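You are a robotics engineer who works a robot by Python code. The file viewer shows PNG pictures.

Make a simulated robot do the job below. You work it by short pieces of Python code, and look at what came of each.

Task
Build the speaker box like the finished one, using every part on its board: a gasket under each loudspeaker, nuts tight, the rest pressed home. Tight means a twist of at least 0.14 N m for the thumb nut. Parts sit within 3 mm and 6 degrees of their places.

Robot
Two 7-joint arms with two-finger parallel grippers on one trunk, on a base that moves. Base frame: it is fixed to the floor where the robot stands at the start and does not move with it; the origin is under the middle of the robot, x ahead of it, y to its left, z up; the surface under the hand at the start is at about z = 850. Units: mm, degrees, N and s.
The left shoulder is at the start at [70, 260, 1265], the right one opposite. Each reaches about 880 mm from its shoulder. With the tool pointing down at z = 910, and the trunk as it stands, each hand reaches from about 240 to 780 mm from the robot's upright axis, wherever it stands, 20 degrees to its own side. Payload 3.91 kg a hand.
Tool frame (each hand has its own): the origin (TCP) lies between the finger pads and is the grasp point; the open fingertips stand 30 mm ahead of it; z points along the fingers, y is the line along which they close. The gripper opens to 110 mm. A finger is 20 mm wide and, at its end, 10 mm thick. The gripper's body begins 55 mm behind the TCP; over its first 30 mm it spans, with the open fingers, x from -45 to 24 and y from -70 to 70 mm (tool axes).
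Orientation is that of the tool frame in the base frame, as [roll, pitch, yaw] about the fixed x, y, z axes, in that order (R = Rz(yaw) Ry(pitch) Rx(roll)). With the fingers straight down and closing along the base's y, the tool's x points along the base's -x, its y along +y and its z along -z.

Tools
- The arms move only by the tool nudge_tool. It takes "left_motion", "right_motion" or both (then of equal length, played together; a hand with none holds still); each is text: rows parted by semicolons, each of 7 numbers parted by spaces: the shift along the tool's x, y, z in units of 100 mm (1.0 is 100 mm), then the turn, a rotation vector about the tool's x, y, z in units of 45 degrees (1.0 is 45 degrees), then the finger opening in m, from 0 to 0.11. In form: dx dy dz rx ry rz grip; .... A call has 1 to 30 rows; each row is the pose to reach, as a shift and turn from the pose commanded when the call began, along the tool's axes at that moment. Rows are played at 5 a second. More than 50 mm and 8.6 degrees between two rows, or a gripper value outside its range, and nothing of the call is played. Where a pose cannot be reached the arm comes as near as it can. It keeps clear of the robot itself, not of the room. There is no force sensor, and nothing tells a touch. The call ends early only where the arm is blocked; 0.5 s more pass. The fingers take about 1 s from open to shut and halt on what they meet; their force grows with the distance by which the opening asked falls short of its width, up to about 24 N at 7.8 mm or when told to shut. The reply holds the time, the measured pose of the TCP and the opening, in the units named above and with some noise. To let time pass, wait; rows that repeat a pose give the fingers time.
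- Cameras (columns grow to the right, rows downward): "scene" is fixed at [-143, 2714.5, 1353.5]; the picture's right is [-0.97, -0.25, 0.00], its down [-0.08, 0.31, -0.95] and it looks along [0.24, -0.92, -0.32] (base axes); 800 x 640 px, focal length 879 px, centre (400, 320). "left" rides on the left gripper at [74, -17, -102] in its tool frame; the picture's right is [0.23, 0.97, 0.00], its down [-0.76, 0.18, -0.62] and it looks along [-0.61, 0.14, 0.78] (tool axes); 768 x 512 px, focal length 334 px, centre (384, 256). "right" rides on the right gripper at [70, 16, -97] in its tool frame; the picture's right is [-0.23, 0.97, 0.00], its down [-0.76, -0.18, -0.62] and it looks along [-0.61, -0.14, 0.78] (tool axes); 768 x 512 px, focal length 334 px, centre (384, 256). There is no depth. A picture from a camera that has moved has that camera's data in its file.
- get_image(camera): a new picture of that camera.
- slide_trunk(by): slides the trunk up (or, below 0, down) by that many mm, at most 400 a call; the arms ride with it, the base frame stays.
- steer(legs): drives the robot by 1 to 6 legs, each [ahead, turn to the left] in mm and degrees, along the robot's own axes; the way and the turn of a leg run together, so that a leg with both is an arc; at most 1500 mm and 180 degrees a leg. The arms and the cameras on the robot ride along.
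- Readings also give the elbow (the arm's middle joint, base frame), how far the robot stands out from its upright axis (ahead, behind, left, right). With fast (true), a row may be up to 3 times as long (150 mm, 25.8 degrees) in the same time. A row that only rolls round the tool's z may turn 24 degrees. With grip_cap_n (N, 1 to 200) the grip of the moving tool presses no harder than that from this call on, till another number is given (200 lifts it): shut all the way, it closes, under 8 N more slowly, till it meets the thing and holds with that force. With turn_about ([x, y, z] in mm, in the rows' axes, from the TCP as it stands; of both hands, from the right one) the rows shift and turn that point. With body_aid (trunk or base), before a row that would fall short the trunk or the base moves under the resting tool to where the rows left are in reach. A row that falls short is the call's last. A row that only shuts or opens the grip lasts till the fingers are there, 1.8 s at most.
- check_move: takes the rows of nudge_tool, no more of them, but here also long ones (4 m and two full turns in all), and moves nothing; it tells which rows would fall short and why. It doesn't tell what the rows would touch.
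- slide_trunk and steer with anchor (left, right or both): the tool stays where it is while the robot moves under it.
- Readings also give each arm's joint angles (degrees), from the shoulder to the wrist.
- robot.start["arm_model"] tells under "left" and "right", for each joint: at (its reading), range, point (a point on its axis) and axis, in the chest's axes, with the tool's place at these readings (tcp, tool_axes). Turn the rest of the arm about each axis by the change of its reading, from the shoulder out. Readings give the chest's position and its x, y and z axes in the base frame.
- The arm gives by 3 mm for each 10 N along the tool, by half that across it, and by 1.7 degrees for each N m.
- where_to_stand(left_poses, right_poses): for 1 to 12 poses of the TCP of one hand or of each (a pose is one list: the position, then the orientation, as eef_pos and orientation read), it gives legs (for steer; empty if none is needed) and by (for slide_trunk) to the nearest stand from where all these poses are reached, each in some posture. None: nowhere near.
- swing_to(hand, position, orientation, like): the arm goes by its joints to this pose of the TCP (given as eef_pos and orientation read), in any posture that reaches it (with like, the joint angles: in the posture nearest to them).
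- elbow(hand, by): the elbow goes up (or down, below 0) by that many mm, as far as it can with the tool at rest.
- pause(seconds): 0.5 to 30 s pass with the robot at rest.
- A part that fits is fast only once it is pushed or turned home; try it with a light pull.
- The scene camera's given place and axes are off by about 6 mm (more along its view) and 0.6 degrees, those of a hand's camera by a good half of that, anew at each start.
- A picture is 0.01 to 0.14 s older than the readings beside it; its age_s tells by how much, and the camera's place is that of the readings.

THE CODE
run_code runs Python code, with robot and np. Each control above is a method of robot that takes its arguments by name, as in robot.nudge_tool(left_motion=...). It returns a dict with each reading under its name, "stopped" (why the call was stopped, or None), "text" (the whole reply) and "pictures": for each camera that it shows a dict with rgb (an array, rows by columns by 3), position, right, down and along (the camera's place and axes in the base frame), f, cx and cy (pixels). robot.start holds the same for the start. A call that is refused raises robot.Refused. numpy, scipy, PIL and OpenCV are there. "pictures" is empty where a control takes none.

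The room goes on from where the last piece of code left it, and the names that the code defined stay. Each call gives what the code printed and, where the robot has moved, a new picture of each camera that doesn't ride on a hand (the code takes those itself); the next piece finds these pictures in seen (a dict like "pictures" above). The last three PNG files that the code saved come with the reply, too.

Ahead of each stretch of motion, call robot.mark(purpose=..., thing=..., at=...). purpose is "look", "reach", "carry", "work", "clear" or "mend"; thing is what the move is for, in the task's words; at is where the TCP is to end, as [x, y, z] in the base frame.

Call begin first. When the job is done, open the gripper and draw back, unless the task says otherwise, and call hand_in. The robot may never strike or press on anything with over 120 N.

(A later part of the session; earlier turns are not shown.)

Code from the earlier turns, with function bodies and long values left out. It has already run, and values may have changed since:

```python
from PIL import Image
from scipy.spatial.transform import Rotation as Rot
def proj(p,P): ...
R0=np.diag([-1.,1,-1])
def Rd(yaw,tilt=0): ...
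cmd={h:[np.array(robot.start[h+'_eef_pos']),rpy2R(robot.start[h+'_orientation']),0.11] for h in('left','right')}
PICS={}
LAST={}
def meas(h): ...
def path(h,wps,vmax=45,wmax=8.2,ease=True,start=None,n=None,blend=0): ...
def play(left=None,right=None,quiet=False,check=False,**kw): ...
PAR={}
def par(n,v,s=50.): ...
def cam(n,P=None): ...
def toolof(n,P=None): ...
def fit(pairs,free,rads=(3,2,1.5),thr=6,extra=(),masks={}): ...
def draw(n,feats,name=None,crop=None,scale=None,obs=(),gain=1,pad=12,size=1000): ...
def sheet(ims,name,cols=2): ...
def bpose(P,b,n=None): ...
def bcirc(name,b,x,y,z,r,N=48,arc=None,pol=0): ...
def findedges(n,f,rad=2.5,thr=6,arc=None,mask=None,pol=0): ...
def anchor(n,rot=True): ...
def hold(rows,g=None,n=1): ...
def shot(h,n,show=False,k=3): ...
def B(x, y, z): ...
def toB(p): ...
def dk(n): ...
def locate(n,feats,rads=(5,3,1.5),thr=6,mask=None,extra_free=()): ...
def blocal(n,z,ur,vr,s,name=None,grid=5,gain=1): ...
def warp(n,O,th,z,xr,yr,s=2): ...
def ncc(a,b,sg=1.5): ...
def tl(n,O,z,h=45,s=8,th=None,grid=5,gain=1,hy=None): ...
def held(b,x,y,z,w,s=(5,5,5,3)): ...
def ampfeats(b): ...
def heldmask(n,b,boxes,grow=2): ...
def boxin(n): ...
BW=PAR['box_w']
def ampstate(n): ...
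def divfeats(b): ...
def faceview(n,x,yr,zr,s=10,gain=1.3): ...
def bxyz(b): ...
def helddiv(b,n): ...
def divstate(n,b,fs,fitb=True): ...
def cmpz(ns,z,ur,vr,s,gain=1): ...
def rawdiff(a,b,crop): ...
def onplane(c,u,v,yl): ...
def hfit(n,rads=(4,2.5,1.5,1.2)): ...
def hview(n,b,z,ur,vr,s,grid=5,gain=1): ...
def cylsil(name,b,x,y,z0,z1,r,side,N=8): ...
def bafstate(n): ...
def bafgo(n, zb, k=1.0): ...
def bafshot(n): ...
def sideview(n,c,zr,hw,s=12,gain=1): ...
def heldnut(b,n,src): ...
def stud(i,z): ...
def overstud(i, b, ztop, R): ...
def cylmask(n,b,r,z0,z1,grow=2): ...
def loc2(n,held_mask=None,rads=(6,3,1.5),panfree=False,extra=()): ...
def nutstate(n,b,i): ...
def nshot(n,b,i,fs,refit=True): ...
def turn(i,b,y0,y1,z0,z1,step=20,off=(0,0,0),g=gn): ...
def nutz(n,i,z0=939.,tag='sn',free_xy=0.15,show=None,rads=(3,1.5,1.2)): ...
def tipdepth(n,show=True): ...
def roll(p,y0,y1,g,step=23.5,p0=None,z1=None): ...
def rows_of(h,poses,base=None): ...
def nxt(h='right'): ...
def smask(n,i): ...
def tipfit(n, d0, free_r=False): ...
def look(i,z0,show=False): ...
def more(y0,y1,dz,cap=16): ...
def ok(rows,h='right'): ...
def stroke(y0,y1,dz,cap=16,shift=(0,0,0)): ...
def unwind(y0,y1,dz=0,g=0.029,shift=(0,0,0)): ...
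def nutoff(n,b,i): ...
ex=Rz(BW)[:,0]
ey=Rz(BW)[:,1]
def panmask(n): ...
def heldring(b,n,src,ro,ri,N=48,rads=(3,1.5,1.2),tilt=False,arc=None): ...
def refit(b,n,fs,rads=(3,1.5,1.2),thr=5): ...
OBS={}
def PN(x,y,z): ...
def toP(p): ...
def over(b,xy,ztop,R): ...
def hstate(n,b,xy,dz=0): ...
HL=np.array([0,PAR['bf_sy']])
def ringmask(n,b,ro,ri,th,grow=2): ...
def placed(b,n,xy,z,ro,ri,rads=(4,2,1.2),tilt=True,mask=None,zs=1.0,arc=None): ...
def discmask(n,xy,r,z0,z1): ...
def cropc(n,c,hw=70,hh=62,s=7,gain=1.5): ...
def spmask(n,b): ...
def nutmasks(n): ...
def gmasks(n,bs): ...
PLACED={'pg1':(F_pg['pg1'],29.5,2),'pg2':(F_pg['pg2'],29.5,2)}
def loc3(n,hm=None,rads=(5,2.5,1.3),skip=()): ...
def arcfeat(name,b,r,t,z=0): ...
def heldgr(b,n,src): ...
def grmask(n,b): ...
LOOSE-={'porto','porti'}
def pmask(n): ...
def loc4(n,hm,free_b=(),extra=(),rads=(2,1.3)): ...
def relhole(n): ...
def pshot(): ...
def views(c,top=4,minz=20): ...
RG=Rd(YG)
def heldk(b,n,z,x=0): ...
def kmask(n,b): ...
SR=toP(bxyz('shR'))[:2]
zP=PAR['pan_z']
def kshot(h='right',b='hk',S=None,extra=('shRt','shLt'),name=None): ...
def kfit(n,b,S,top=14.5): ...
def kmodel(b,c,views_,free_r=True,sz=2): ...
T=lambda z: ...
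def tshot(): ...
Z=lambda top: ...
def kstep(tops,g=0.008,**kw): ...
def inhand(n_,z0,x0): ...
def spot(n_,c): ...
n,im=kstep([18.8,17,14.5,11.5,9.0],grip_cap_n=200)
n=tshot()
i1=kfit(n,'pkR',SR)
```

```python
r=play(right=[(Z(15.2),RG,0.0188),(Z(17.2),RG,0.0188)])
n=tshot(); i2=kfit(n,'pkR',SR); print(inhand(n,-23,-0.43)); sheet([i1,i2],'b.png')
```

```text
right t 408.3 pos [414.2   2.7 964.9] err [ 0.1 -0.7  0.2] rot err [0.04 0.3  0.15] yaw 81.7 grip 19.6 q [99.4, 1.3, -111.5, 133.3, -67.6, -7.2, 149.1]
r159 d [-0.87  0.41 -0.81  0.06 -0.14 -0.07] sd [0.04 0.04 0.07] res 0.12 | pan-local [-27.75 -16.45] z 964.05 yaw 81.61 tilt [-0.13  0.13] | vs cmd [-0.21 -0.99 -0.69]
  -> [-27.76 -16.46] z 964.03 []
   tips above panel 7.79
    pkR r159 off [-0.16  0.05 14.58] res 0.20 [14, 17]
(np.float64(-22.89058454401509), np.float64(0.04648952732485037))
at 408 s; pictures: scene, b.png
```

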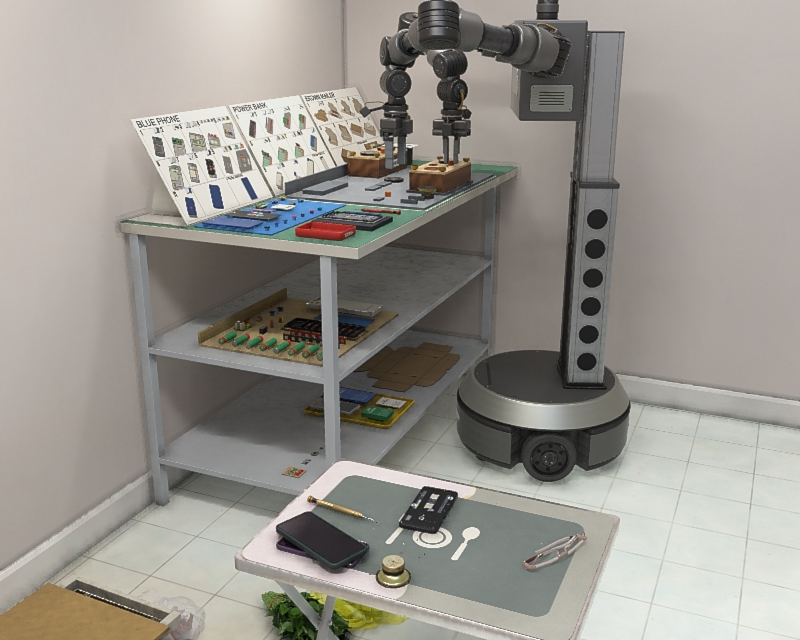

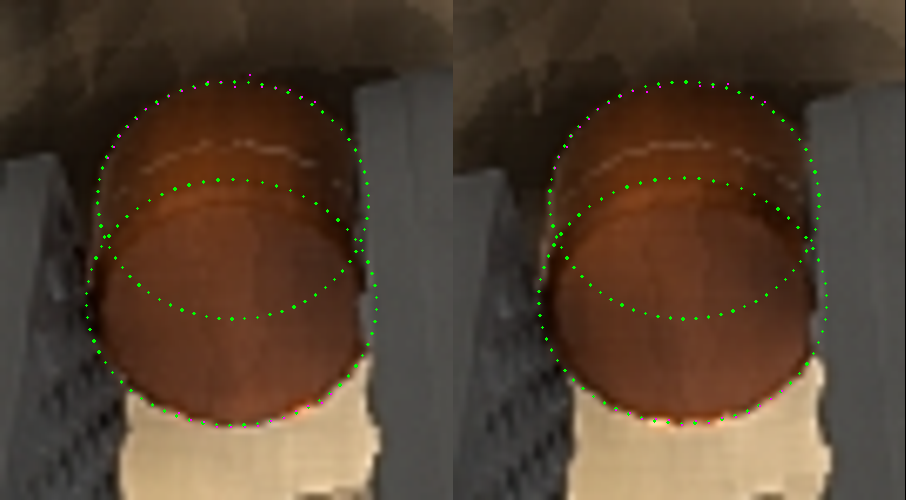

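```python
YL=BW+270; RL=Rd(YL); s1=bxyz('s1'); print(YL,s1,LAST['left_joint angles'],meas('left')[0])
p0=cmd['right'][0].copy(); park=B(185,-135,1005)
rr=[(p0,RG,0.028)]+path('right',[(p0+[0,0,32],RG,0.032),(np.r_[p0[:2]*0.7+park[:2]*0.3,1005],RG,0.05),(park,RG,0.076)],vmax=36,blend=0.6,start=[p0,RG,0.028])
l0=cmd['left'][0].copy()
ll=path('left',[(np.r_[s1[:2]+ey[:2]*12,985],RL,0.072),(np.r_[s1[:2],s1[2]+47],RL,0.072)],vmax=36,blend=0.6)
print(len(rr),len(ll)); ok(rr); ok(ll,'left')
robot.mark(purpose='reach',thing='loudspeaker',at=[float(s1[0]),float(s1[1]),float(s1[2]+27.5)])
r=play(left=ll,right=rr)
NL=[33]
def nxl():
    NL[0]+=1; return 'l%d'%NL[0]
n=nxl(); shot('left',n)
Image.fromarray(PICS[n]['rgb']).resize((1536,1024),Image.BICUBIC).save('a.png')
draw(n,['s1o','s1i'],'b.png',size=700,pad=14)
```

```text
261.5496545014596 [441.94184882 199.83665012 888.02079383] [106.9, 42.8, -115.7, 115.8, -71.7, 5.3, -37.5] [ 487.6  391.3 1009.5]
11 14
left t 412.5 pos [443.2 200.8 936.9] err [1.3 1.  1.9] rot err [-0.13 -0.18  0.15] yaw -98.3 grip 72.4 q [95.6, 15.2, -114.0, 124.8, -68.1, -8.2, 86.6]
right t 412.5 pos [ 607.9 -145.9 1005.9] err [1.3 0.3 0.9] rot err [-0.18  0.13  0.05] yaw 81.6 grip 75.4 q [106.9, 34.7, -116.5, 115.1, -69.4, 5.7, 98.6]
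at 413 s; pictures: scene, a.png, b.png
```

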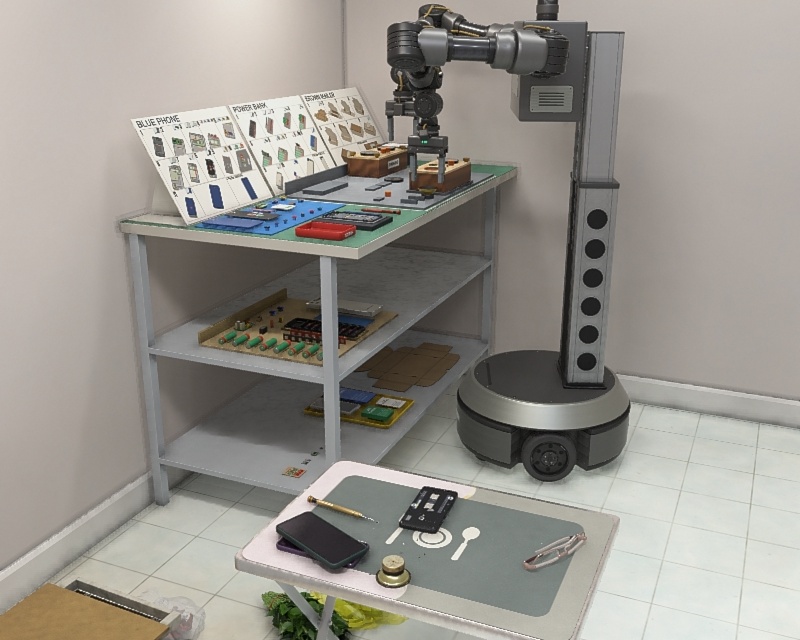

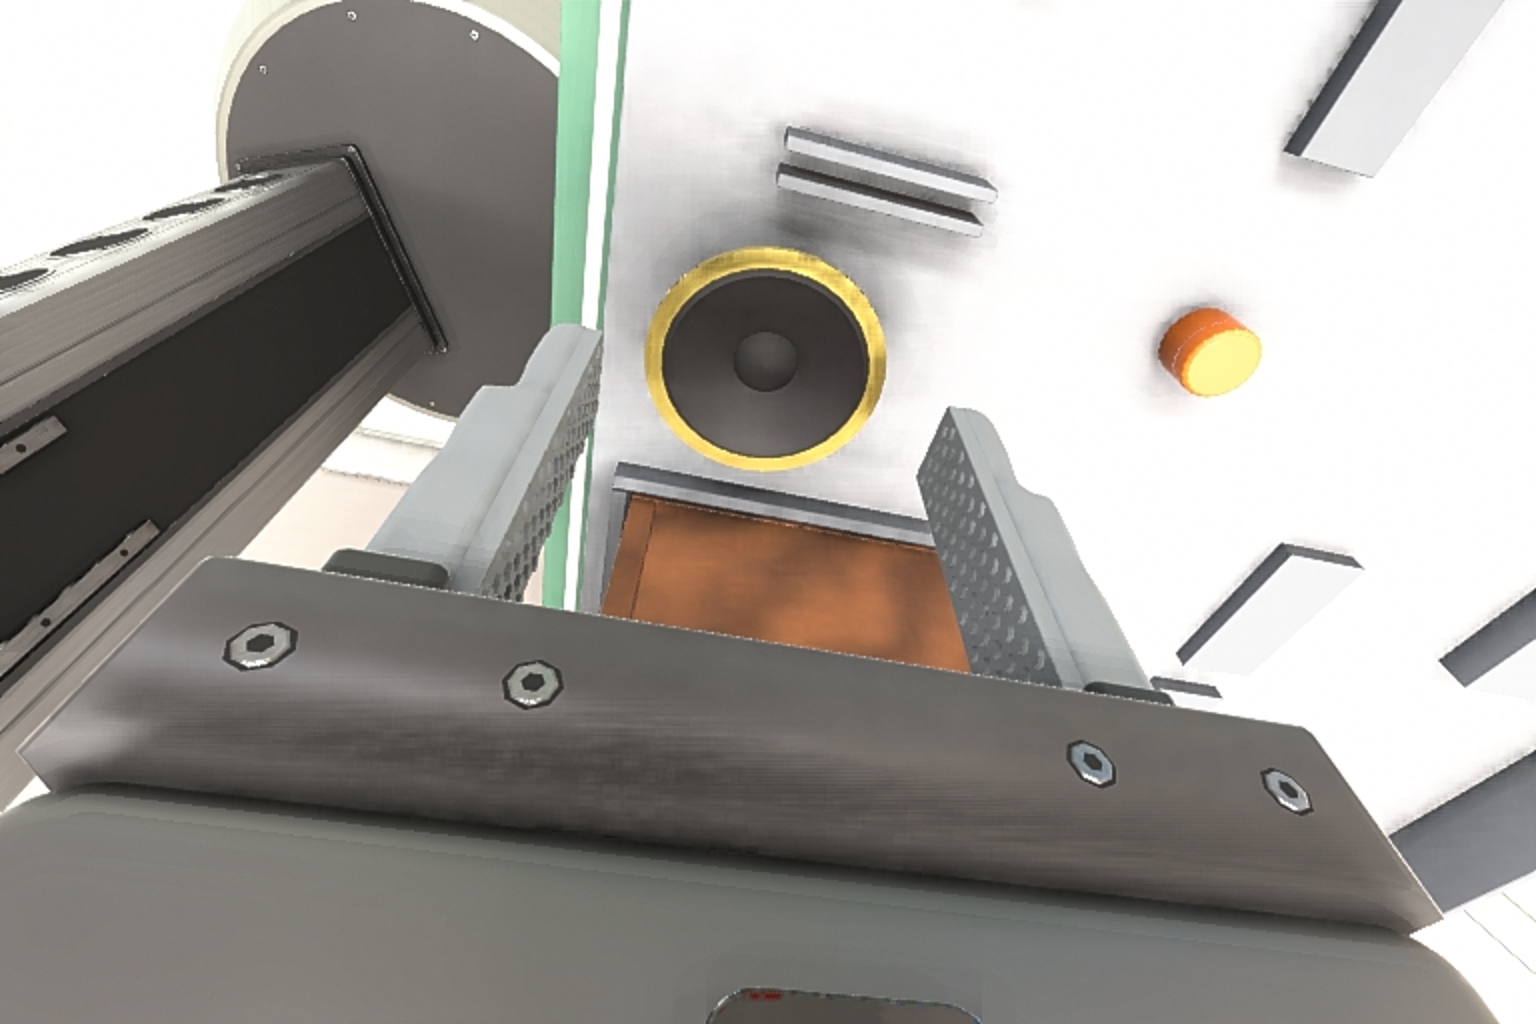

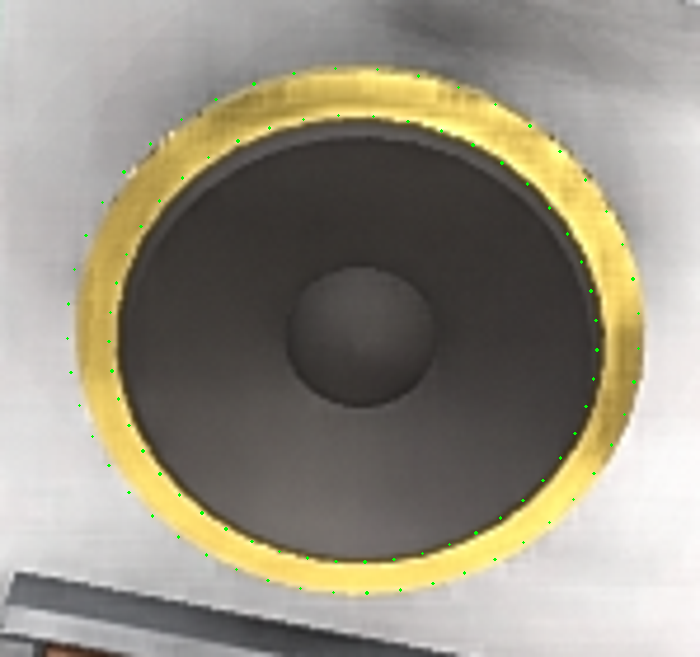

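```python
obs=locate(n,['s1o','s1i','kLo'],rads=(4,2,1.3)); anchor(n,rot=False)
s1=bxyz('s1'); pg=np.r_[s1[:2],s1[2]+27.6]
rows=path('left',[(pg+[0,0,8],RL,0.069),(pg,RL,0.067)],vmax=11)
r=play(left=rows)
n=nxl(); shot('left',n); obs=locate(n,['s1o','s1i','kLo'],rads=(3,2,1.3))
p,R=toolof(n); print((R@R0).T@(bxyz('s1')-p)); draw(n,['s1o','s1i'],'b.png',size=700,pad=24,obs=obs)
```

```text
l34 d [-0.73  0.25  0.26  0.05  0.03  0.11] sd [0.06 0.09 0.11 0.08 0.05 0.04] res 0.13 | box-local [-27.57 184.3  937.24] yaw -89.81 tilt [ 0.11 -0.06] | vs cmd [1.35 1.01 2.22]
anchor left [1.35 1.01 2.22] [-0.06 -0.11  0.19]
left t 414.2 pos [441.4 198.5 914.8] err [-0.5 -1.3 -0.8] rot err [-0.42 -0.14  0.25] yaw -98.2 grip 67.3 q [92.6, 14.7, -115.1, 123.1, -67.4, -11.0, 85.4]
l35 d [-0.2  -0.23  0.78  0.03 -0.01  0.08] sd [0.04 0.06 0.09 0.08 0.05 0.04] res 0.15 | box-local [-29.04 181.04 915.47] yaw -89.69 tilt [ 0.12 -0.4 ] | vs cmd [-0.58 -1.99 -0.15]
[ -2.23881691   0.21356918 -27.43398867]
at 414 s; pictures: scene, b.png
```

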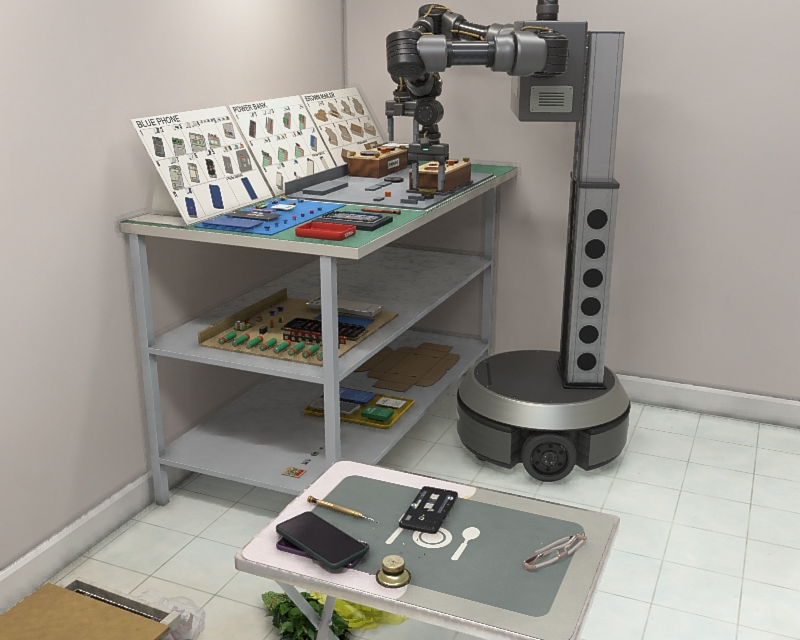

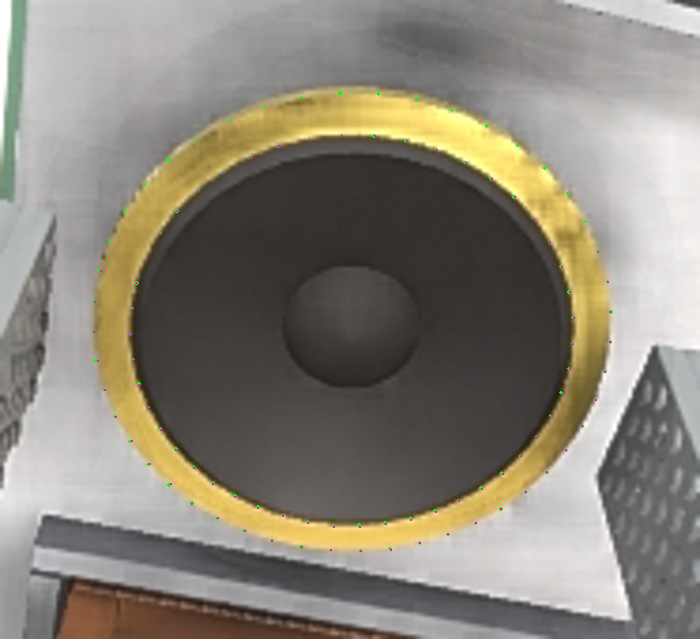

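```python
pg2=cmd['left'][0]+np.r_[ey[:2]*1.6,0]
r=play(left=[(pg2,RL,0.067),(pg2,RL,0.046)])
n=nxl(); shot('left',n); obs=locate(n,['s1i','kLo'],rads=(3,2,1.3))
fsS=heldring('hs1',n,'s1','s_ro','s_ri',tilt=True,arc='far')
draw(n,fsS,'b.png',size=700,pad=24,obs=OBS[n])
```

```text
left t 415.1 pos [441.3 201.  915.7] err [-0.9 -0.4  0.1] rot err [-0.41 -0.04  0.25] yaw -98.2 grip 56.2 q [92.6, 15.1, -115.1, 123.1, -67.4, -11.0, 85.0]
l36 d [ 0.07 -0.11  0.05  0.07 -0.09  0.12] sd [0.04 0.07 0.11 0.08 0.05 0.05] res 0.08 | box-local [-28.87 183.2  915.53] yaw -89.71 tilt [ 0.1  -0.43] | vs cmd [-0.33 -1.46 -0.1 ]
prior [ -0.09   0.04 -27.5 ]
   res 0.08 n=67 hs1_x -0.16(0.09), hs1_y 0.02(0.04), hs1_z -27.42(0.18), hs1_rx -0.06(0.21), hs1_ry 0.55(0.22)
at 415 s; pictures: scene, b.png
```

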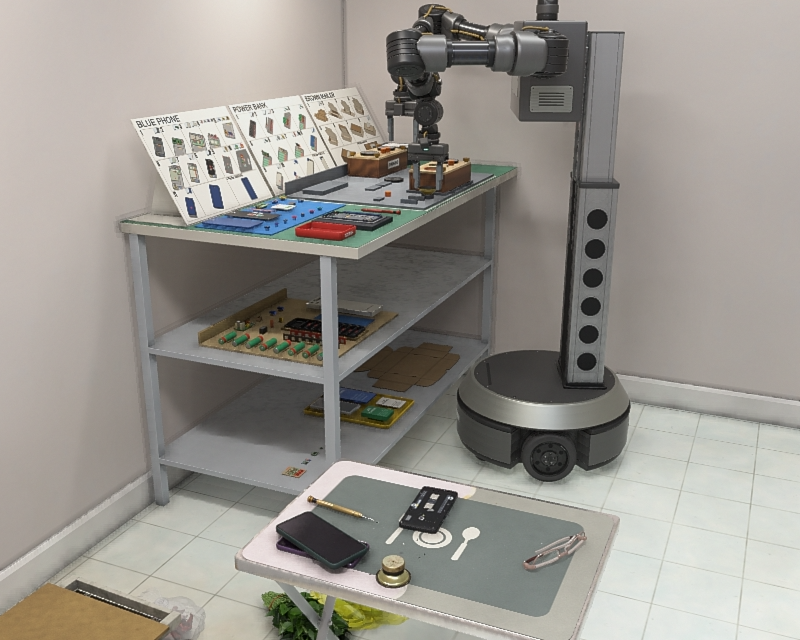

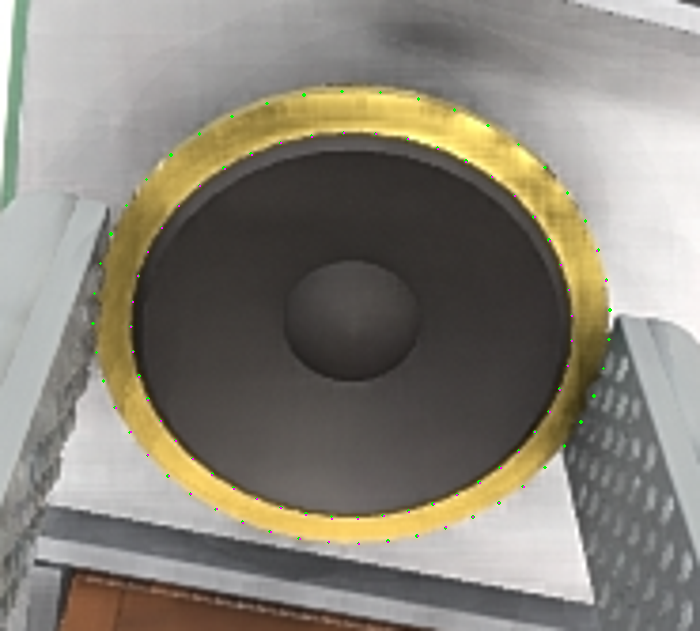

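```python
for f in('s1o','s1i'): LOOSE.remove(f)
robot.mark(purpose='carry',thing='loudspeaker',at=[float(v) for v in over('hs1',HL,zP+4,RL)])
p0=cmd['left'][0].copy(); ph=over('hs1',HL,957,RL)
wps=[(np.r_[p0[:2],960],RL,0.046),(np.r_[p0[:2],1012],RL,0.046),(np.r_[ph[:2],1014],RL,0.046),(ph,RL,0.046)]
rows=path('left',wps,vmax=28,blend=0.5); print([np.round(np.r_[toP(x[0])[:2],x[0][2]]) for x in rows]); ok(rows,'left'); r=play(left=rows)
n=nxl(); shot('left',n)
Image.fromarray(PICS[n]['rgb']).resize((1536,1024),Image.BICUBIC).save('a.png')
def fixmask(n): return discmask(n,SR,10.5,zP,zP+15.5)
loc3(n,spmask(n,'hs1')|fixmask(n)); refit('hs1',n,fsS); e=hstate(n,'hs1',HL,-10)
draw(n,fsS+list(PLACED['pg1'][0]),'b.png',size=800,pad=14,obs=OBS[n])
```

```text
[array([-30., 185., 929.]), array([-30., 185., 954.]), array([-30., 185., 980.]), array([ -29.,  183., 1004.]), array([ -25.,  165., 1012.]), array([ -19.,  140., 1013.]), array([ -12.,  115., 1013.]), array([  -6.,   90., 1014.]), array([  -1.,   70., 1009.]), array([ -0.,  68., 993.]), array([ -0.,  68., 984.])]
left t 417.8 pos [454.5  77.1 983.6] err [ 0.5 -4.4 -0.8] rot err [-0.41 -0.04  0.25] yaw -98.2 grip 56.1 q [100.2, -2.7, -107.0, 116.3, -69.5, 1.4, 97.5]
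l37 d [-1.03  1.08 -0.02 -0.05 -0.11  0.07] sd [0.08 0.07 0.16] res 0.11 | pan-local [ 0.24 64.89] z 984.18 yaw -98.19 tilt [ 0.15 -0.49] | vs cmd [-0.18 -2.89 -0.25]
   res 0.11 n=67 hs1_x -0.18(0.09), hs1_y 0.01(0.04), hs1_z -27.37(0.18), hs1_rx 0.02(0.22), hs1_ry 0.84(0.23)
   hs1 off [ 0.4  -3.02] top above panel 31.67 tilt [-0.29 -0.34]
at 418 s; pictures: scene, a.png, b.png
```

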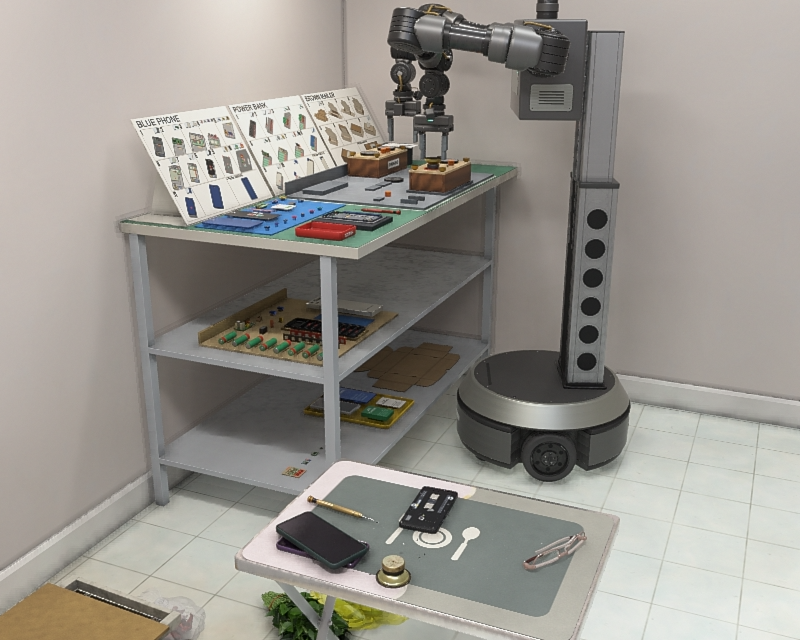

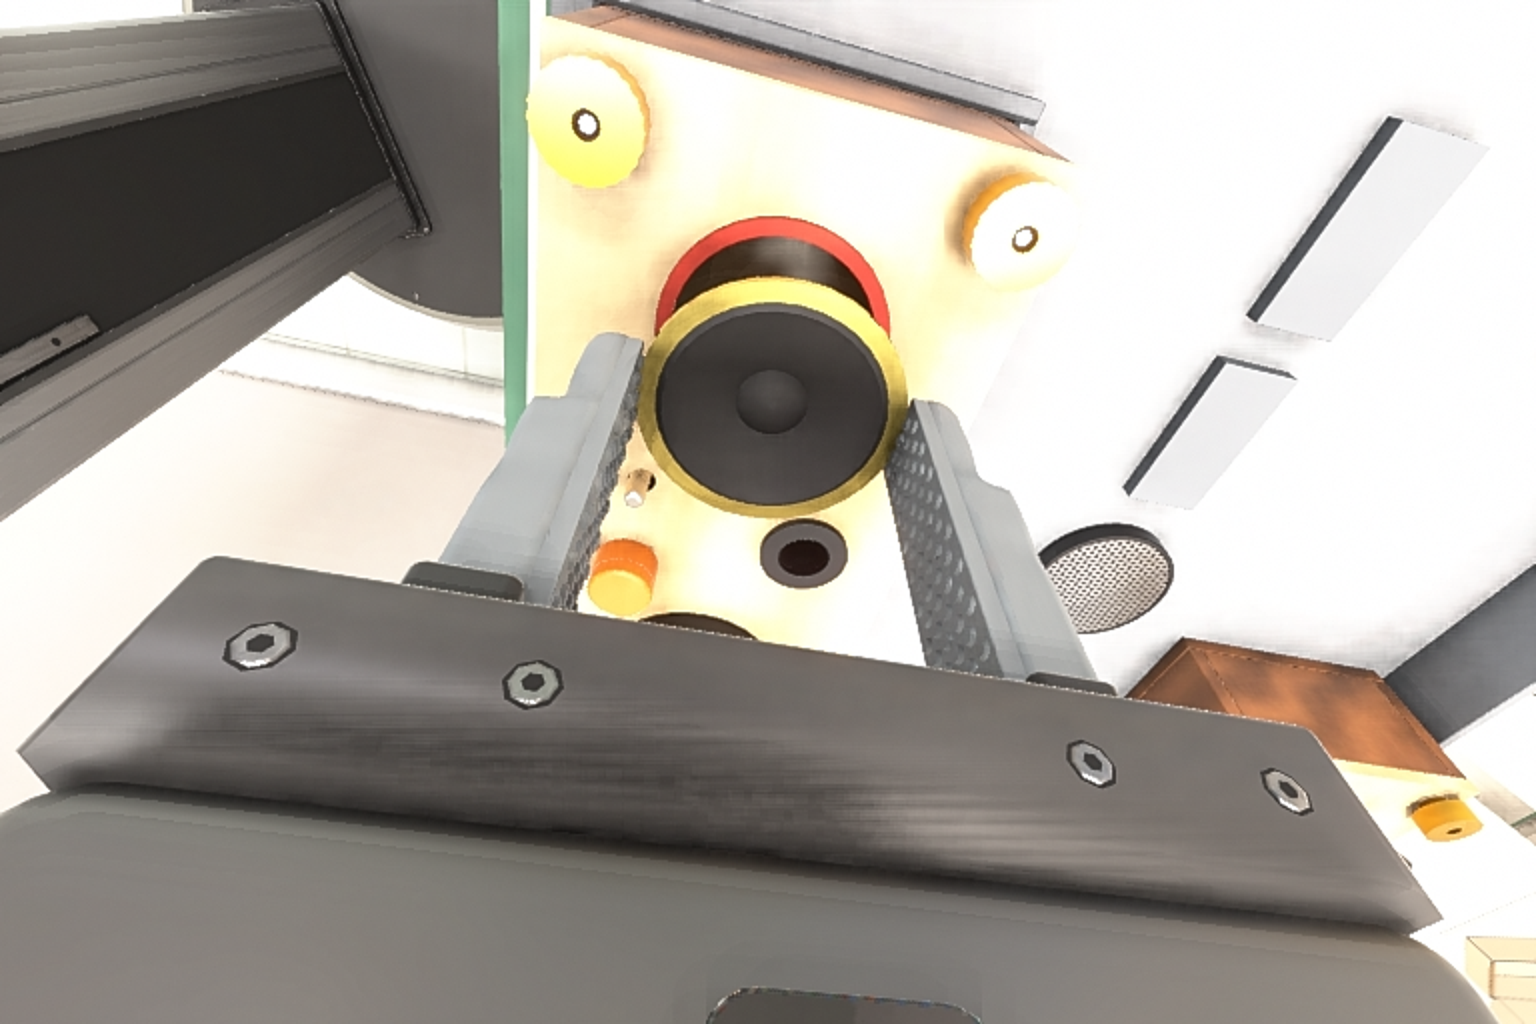

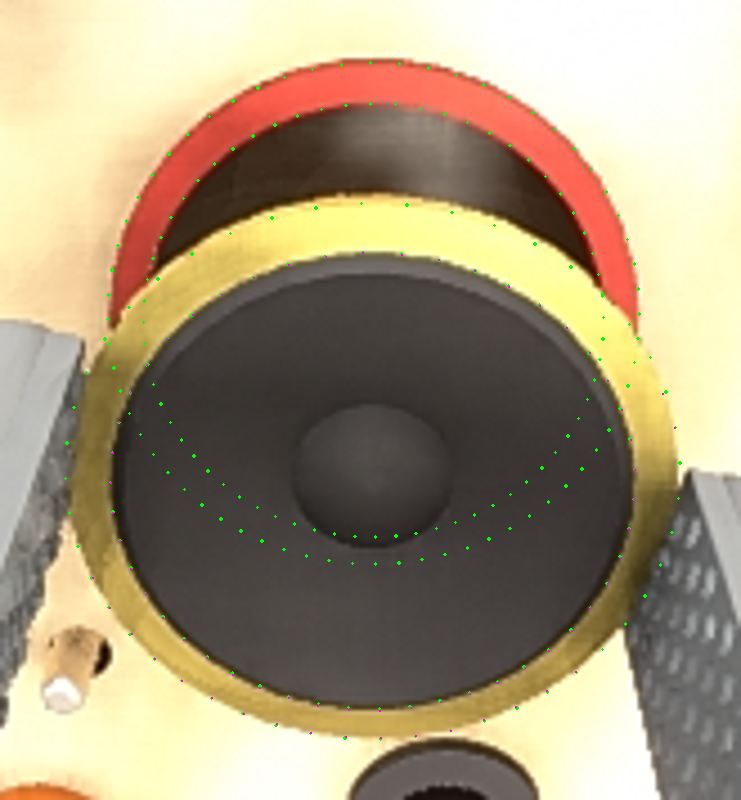

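```python
anchor(n,rot=True)
o_,R_=bpose(PAR,'hs1',n); ax=np.cross(R_[:,2],[0,0,1]); RLs=Rot.from_rotvec(ax).as_matrix()@cmd['left'][1]
p1=over('hs1',HL,953,RLs); p2=over('hs1',HL,939,RLs)
r=play(left=[(p1+[0,0,2],RLs,0.046),(p1+[0,0,-3],RLs,0.046),(p2+[0,0,4],RLs,0.046),(p2,RLs,0.046)])
def sshot():
    n=nxl(); shot('left',n); loc3(n,spmask(n,'hs1')|fixmask(n)); refit('hs1',n,fsS,rads=(2,1.3)); e=hstate(n,'hs1',HL,-6)
    return n,e,draw(n,fsS+list(PLACED['pg1'][0]),size=800,pad=14,obs=OBS[n])
n,e,im=sshot(); im.save('b.png')
```

```text
anchor left [-0.18 -2.89 -0.25] [-0.49 -0.15  0.26]
left t 419.0 pos [454.3  83.5 966.3] err [ 0.2  1.6 -0.1] rot err [ 0.29  0.35 -0.02] yaw -98.2 grip 56.1 q [98.0, -2.2, -108.6, 115.4, -68.9, -0.4, 96.0]
l38 d [-1.1   0.49  0.58 -0.02 -0.02  0.04] sd [0.06 0.05 0.08] res 0.15 | pan-local [-0.44 69.99] z 966.75 yaw -98.20 tilt [-0.44 -0.61] | vs cmd [-0.15  1.87  0.38]
   res 0.11 n=67 hs1_x -0.19(0.09), hs1_y 0.02(0.04), hs1_z -27.35(0.18), hs1_rx -0.07(0.21), hs1_ry 0.73(0.23)
   hs1 off [-0.63  1.93] top above panel 14.26 tilt [ 0.4  -0.13]
at 419 s; pictures: scene, b.png
```

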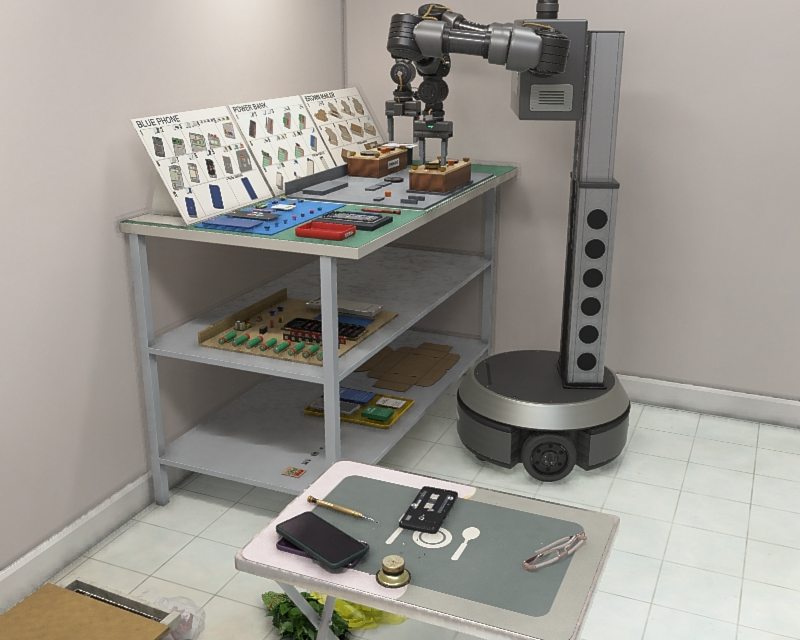

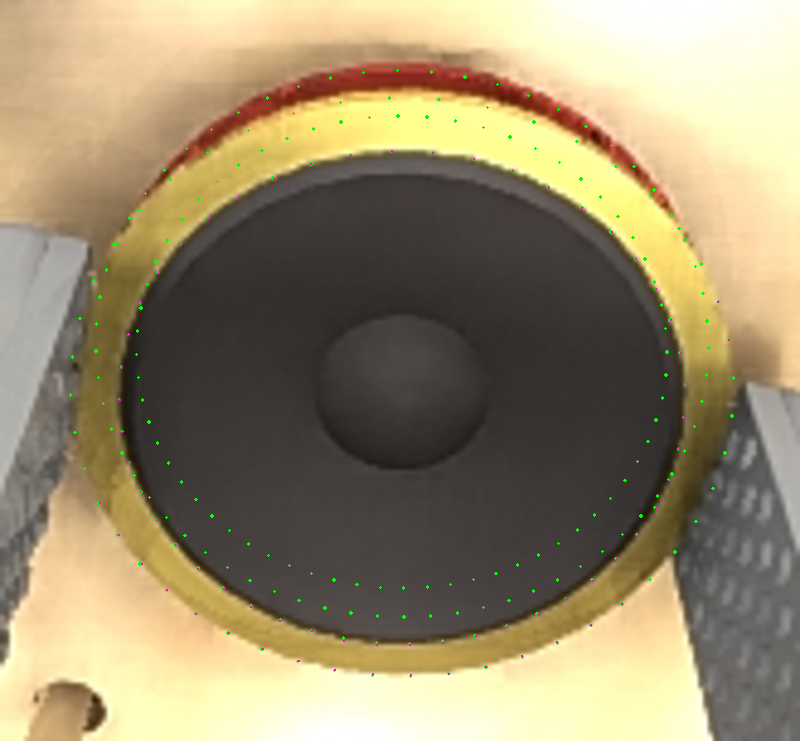

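```python
anchor(n,rot=False)
pc=cmd['left'][0]+np.r_[-e*0.6,-1.5]
r=play(left=[(pc,RLs,0.046)])
n,e,im=sshot(); im.save('b.png')
```

```text
anchor left [-0.15  1.87  0.38] [ 0.22  0.31 -0.01]
left t 419.5 pos [453.2  81.5 965.6] err [-0.9 -1.   0.4] rot err [ 0.28  0.25 -0.11] yaw -98.3 grip 56.1 q [97.8, -2.4, -108.7, 115.0, -68.9, -0.5, 95.8]
l39 d [-0.15  0.73  0.51  0.02 -0.03  0.07] sd [0.06 0.06 0.09] res 0.16 | pan-local [ 0.32 68.77] z 965.83 yaw -98.25 tilt [-0.41 -0.57] | vs cmd [ 0.36 -0.12  0.58]
   res 0.09 n=67 hs1_x -0.20(0.09), hs1_y 0.01(0.04), hs1_z -27.31(0.18), hs1_rx -0.09(0.21), hs1_ry 0.79(0.23)
   hs1 off [0.13 0.75] top above panel 13.38 tilt [ 0.39 -0.22]
at 420 s; pictures: scene, b.png
```

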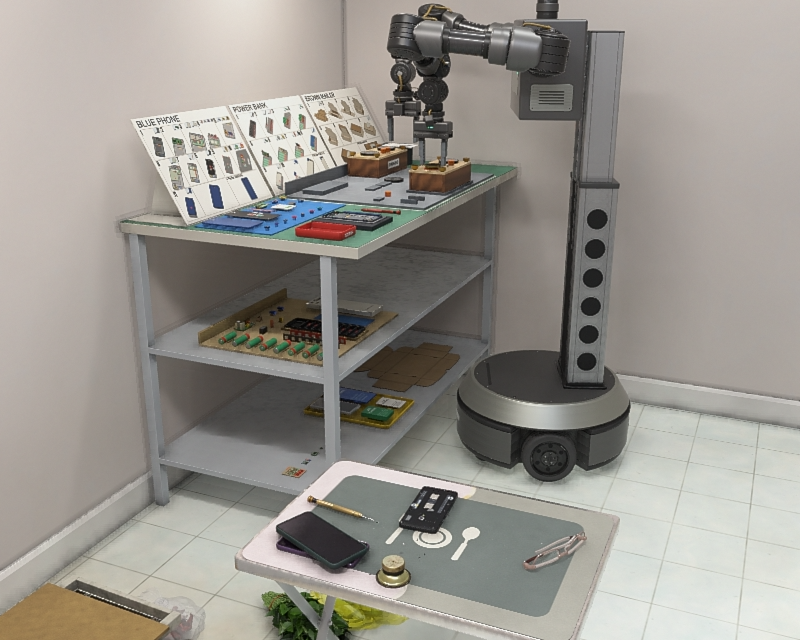

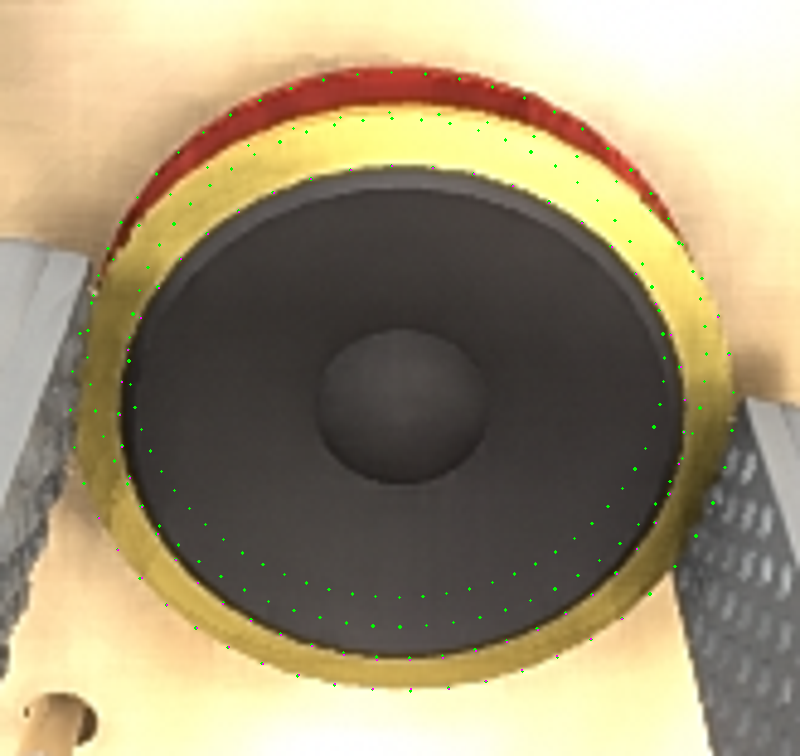

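```python
anchor(n,rot=False)
pc=cmd['left'][0]+np.r_[-e*0.95,0]
rows=[(np.r_[pc[:2],z],RLs,0.046) for z in (964.5,961.2,958.4)]
r=play(left=rows)
n,e,im=sshot(); im.save('b.png')
```

```text
anchor left [ 0.36 -0.12  0.58] [ 0.25  0.28 -0.07]
left t 420.6 pos [454.3  82.3 958. ] err [ 0.   0.6 -0.4] rot err [0.19 0.36 0.08] yaw -98.1 grip 56.1 q [98.1, -2.8, -109.7, 115.0, -67.8, -0.7, 96.0]
l40 d [-1.11  0.23  0.56  0.    0.01 -0.02] sd [0.05 0.05 0.07] res 0.14 | pan-local [-0.32 68.02] z 959.06 yaw -98.23 tilt [-0.46 -0.64] | vs cmd [-0.51  0.04  0.66]
   res 0.10 n=66 hs1_x -0.19(0.09), hs1_y 0.01(0.04), hs1_z -27.32(0.18), hs1_rx -0.09(0.21), hs1_ry 0.68(0.23)
   hs1 off [-0.53 -0.07] top above panel 6.60 tilt [ 0.46 -0.05]
at 421 s; pictures: scene, b.png
```

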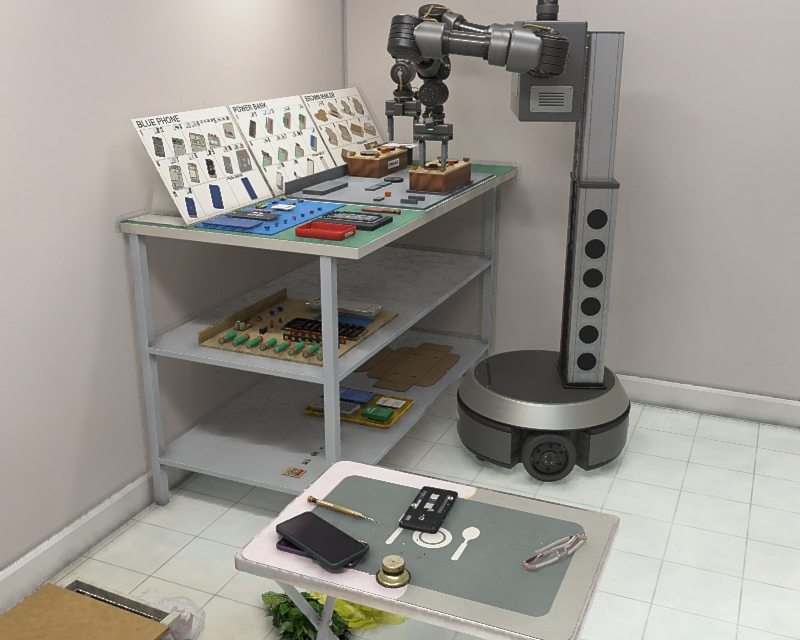

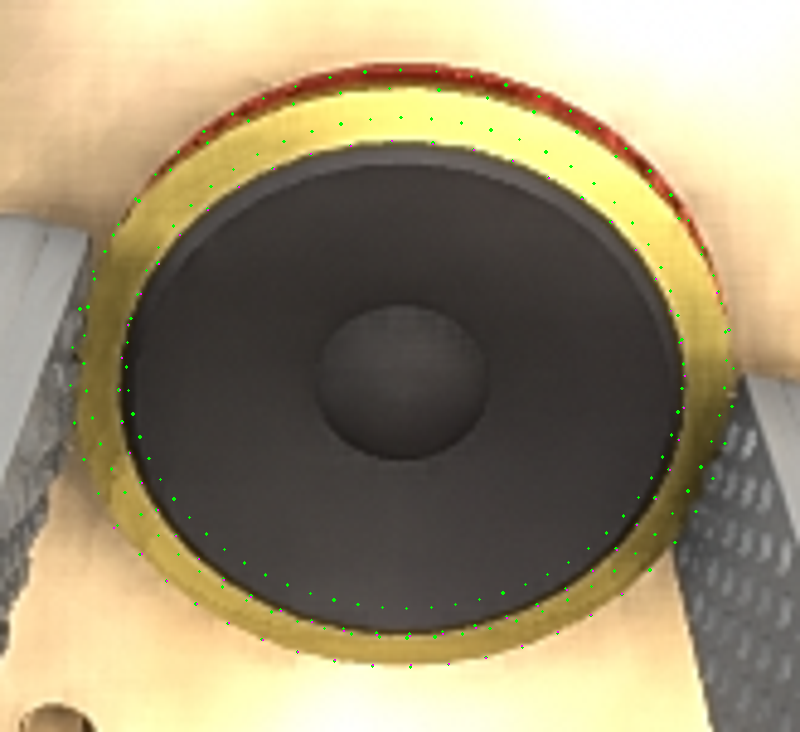

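```python
pc=cmd['left'][0]+np.r_[ex[:2]*0.4,0]; TS=lambda z: np.r_[pc[:2],z]
robot.mark(purpose='work',thing='loudspeaker',at=[float(v) for v in TS(960)])
r=play(left=[(cmd['left'][0],RLs,0.064),(TS(962),RLs,0.064),(TS(965.5),RLs,0.064),(TS(965.5),RLs,0.049)])
def spshot(z=4.5):
    n=nxl(); shot('left',n); loc3(n,discmask(n,HL,29.5,zP+1.5,zP+7)|fixmask(n))
    fs=placed('ps1',n,HL,zP+z,'s_ro','s_ri',rads=(3,2,1.2),arc='far',zs=2)
    return n,draw(n,fs+list(PLACED['pg1'][0]),size=800,pad=14,obs=OBS[n])
n,im=spshot(5); im.save('b.png')
```

```text
left t 422.3 pos [454.8  80.4 964.9] err [ 0.1 -1.3 -0.6] rot err [0.19 0.36 0.08] yaw -98.1 grip 49.5 q [98.8, -2.7, -109.0, 115.3, -68.1, 0.1, 96.3]
l41 d [-1.3   1.12  0.63  0.01  0.02  0.01] sd [0.06 0.05 0.08] res 0.13 | pan-local [ 0.11 67.43] z 965.27 yaw -98.18 tilt [-0.45 -0.61] | vs cmd [-0.57 -0.55 -0.23]
   ps1 res 0.11 n=81 off [-0.02 -0.21  3.98] sd [0.04 0.11 0.22 0.25 0.22] tilt [np.float64(0.43), np.float64(-0.08)]
at 422 s; pictures: scene, b.png
```

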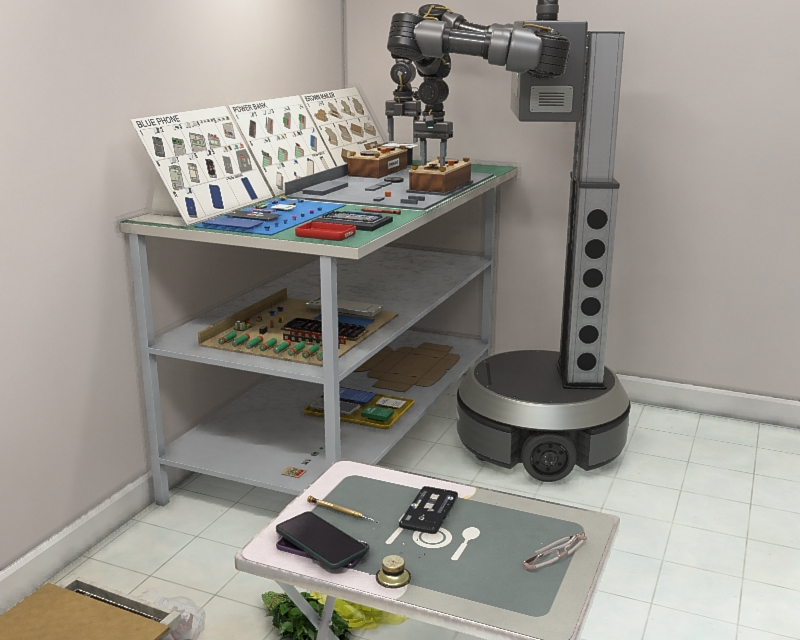

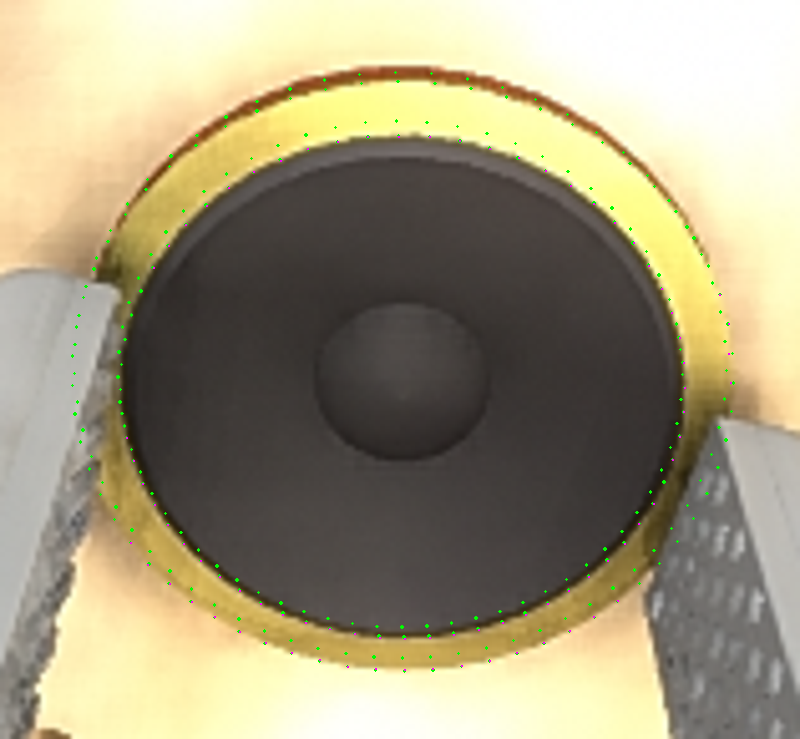

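```python
r=play(left=[(TS(z),RLs,0.049) for z in (962,958.5,955.5,953.2)])
n,im=spshot(3.9); im.save('b.png'); print('tips',toolof(n)[0][2]-31.1-zP)
```

```text
left t 423.3 pos [453.6  81.8 959.1] err [-1.1  0.1  5.9] rot err [ 0.52 -0.19 -0.01] yaw -98.2 grip 49.2 q [98.1, -3.0, -109.6, 115.0, -68.2, -0.8, 96.2]
l42 d [-0.84  0.75  0.88 -0.04  0.05  0.08] sd [0.06 0.05 0.08] res 0.16 | pan-local [-0.37 68.24] z 959.78 yaw -98.14 tilt [-0.08 -0.35] | vs cmd [-0.93  0.32  6.58]
   ps1 res 0.14 n=72 off [-0.1  -0.13  3.8 ] sd [0.04 0.14 0.27 0.29 0.22] tilt [np.float64(0.3), np.float64(-0.12)]
tips 3.5438723363655527
at 423 s; pictures: scene, b.png
```

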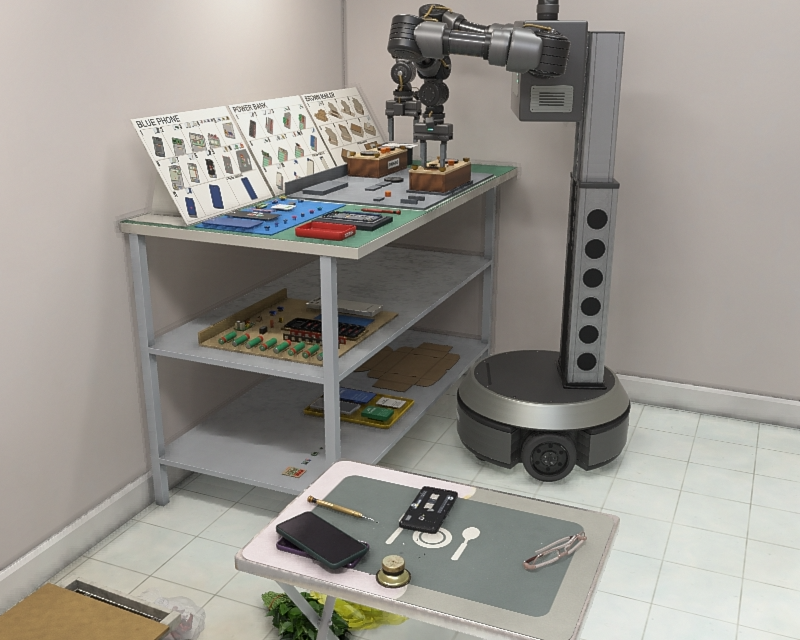

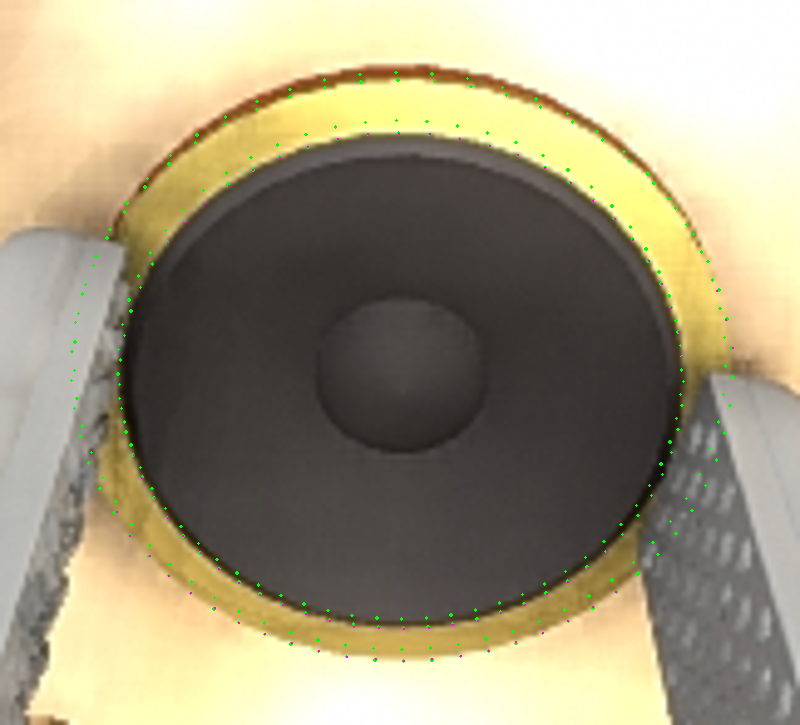

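```python
r=play(left=[(TS(958),RLs,0.049),(TS(962.5),RLs,0.049),(TS(962.5),RLs,0.063),(TS(959.5),RLs,0.063),(TS(957.6),RLs,0.063)])
n,i0=spshot(3.9); print('tips',toolof(n)[0][2]-31.1-zP)
```

```text
left t 425.0 pos [454.5  80.9 958.7] err [-0.2 -0.8  1.1] rot err [ 0.18  0.26 -0.21] yaw -98.4 grip 63.4 q [97.9, -2.8, -109.5, 114.9, -68.1, -0.8, 95.8]
l43 d [-1.06  0.26 -0.02  0.01  0.04  0.09] sd [0.06 0.05 0.08] res 0.13 | pan-local [ 0.07 67.26] z 958.77 yaw -98.38 tilt [-0.39 -0.61] | vs cmd [-0.64 -0.71  1.17]
   ps1 res 0.14 n=103 off [-0.01 -0.23  3.85] sd [0.03 0.08 0.15 0.19 0.19] tilt [np.float64(0.26), np.float64(-0.08)]
tips 2.526469151870401
at 425 s; pictures: scene
```

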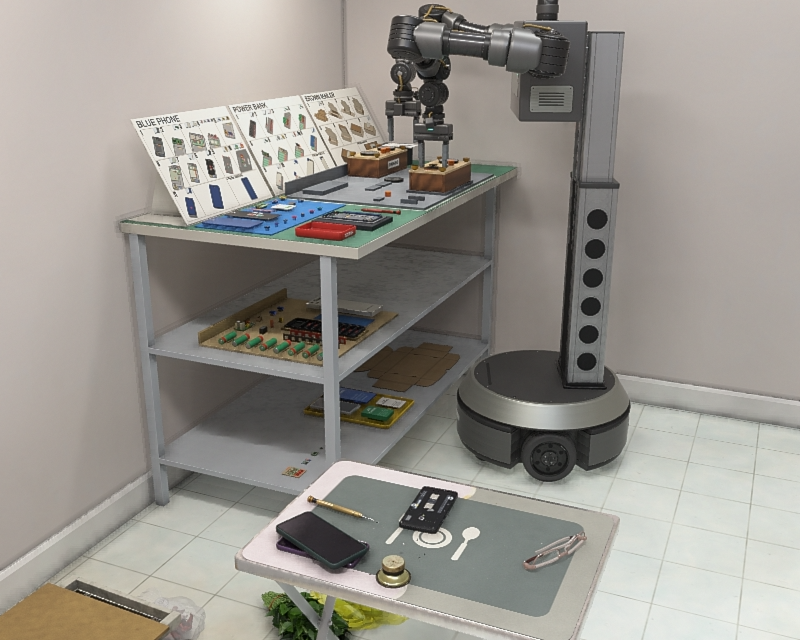

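```python
r=play(left=[(TS(956.8),RLs,0.063),(TS(956.8),RLs,0.052)],grip_cap_n=2)
n,i1=spshot(3.9); print('tips',toolof(n)[0][2]-31.1-zP)
r=play(left=[(TS(958.6),RLs,0.052),(TS(960.6),RLs,0.052)])
n,i2=spshot(4.5); print('tips',toolof(n)[0][2]-31.1-zP); sheet([i1,i2],'b.png')
```

```text
left t 426.6 pos [454.   81.4 956.9] err [-0.7 -0.3  0.1] rot err [ 0.29  0.34 -0.22] yaw -98.4 grip 57.3 q [97.7, -2.8, -109.6, 114.7, -68.1, -0.8, 95.5]
l44 d [-0.35  0.27  0.85 -0.   -0.03  0.04] sd [0.05 0.05 0.07] res 0.12 | pan-local [ 0.22 67.88] z 957.07 yaw -98.39 tilt [-0.47 -0.6 ] | vs cmd [-0.39 -0.13  0.27]
   ps1 res 0.11 n=91 off [ 0.13 -0.09  4.1 ] sd [0.03 0.09 0.16 0.2  0.19] tilt [np.float64(0.48), np.float64(-0.02)]
tips 0.827597863618962
left t 428.0 pos [454.7  80.4 959.9] err [ 0.  -1.3 -0.7] rot err [ 0.29  0.34 -0.22] yaw -98.4 grip 55.6 q [98.0, -2.8, -109.2, 114.9, -68.3, -0.4, 95.8]
l45 d [-0.54  0.55  0.54 -0.05 -0.03  0.04] sd [0.06 0.05 0.08] res 0.15 | pan-local [ 0.31 67.38] z 960.56 yaw -98.34 tilt [-0.46 -0.57] | vs cmd [-0.38 -0.63 -0.04]
   ps1 res 0.13 n=91 off [ 0.39 -0.11  4.01] sd [0.03 0.09 0.17 0.21 0.2 ] tilt [np.float64(0.35), np.float64(-0.11)]
tips 4.317600543408844
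at 428 s; pictures: scene, b.png
```

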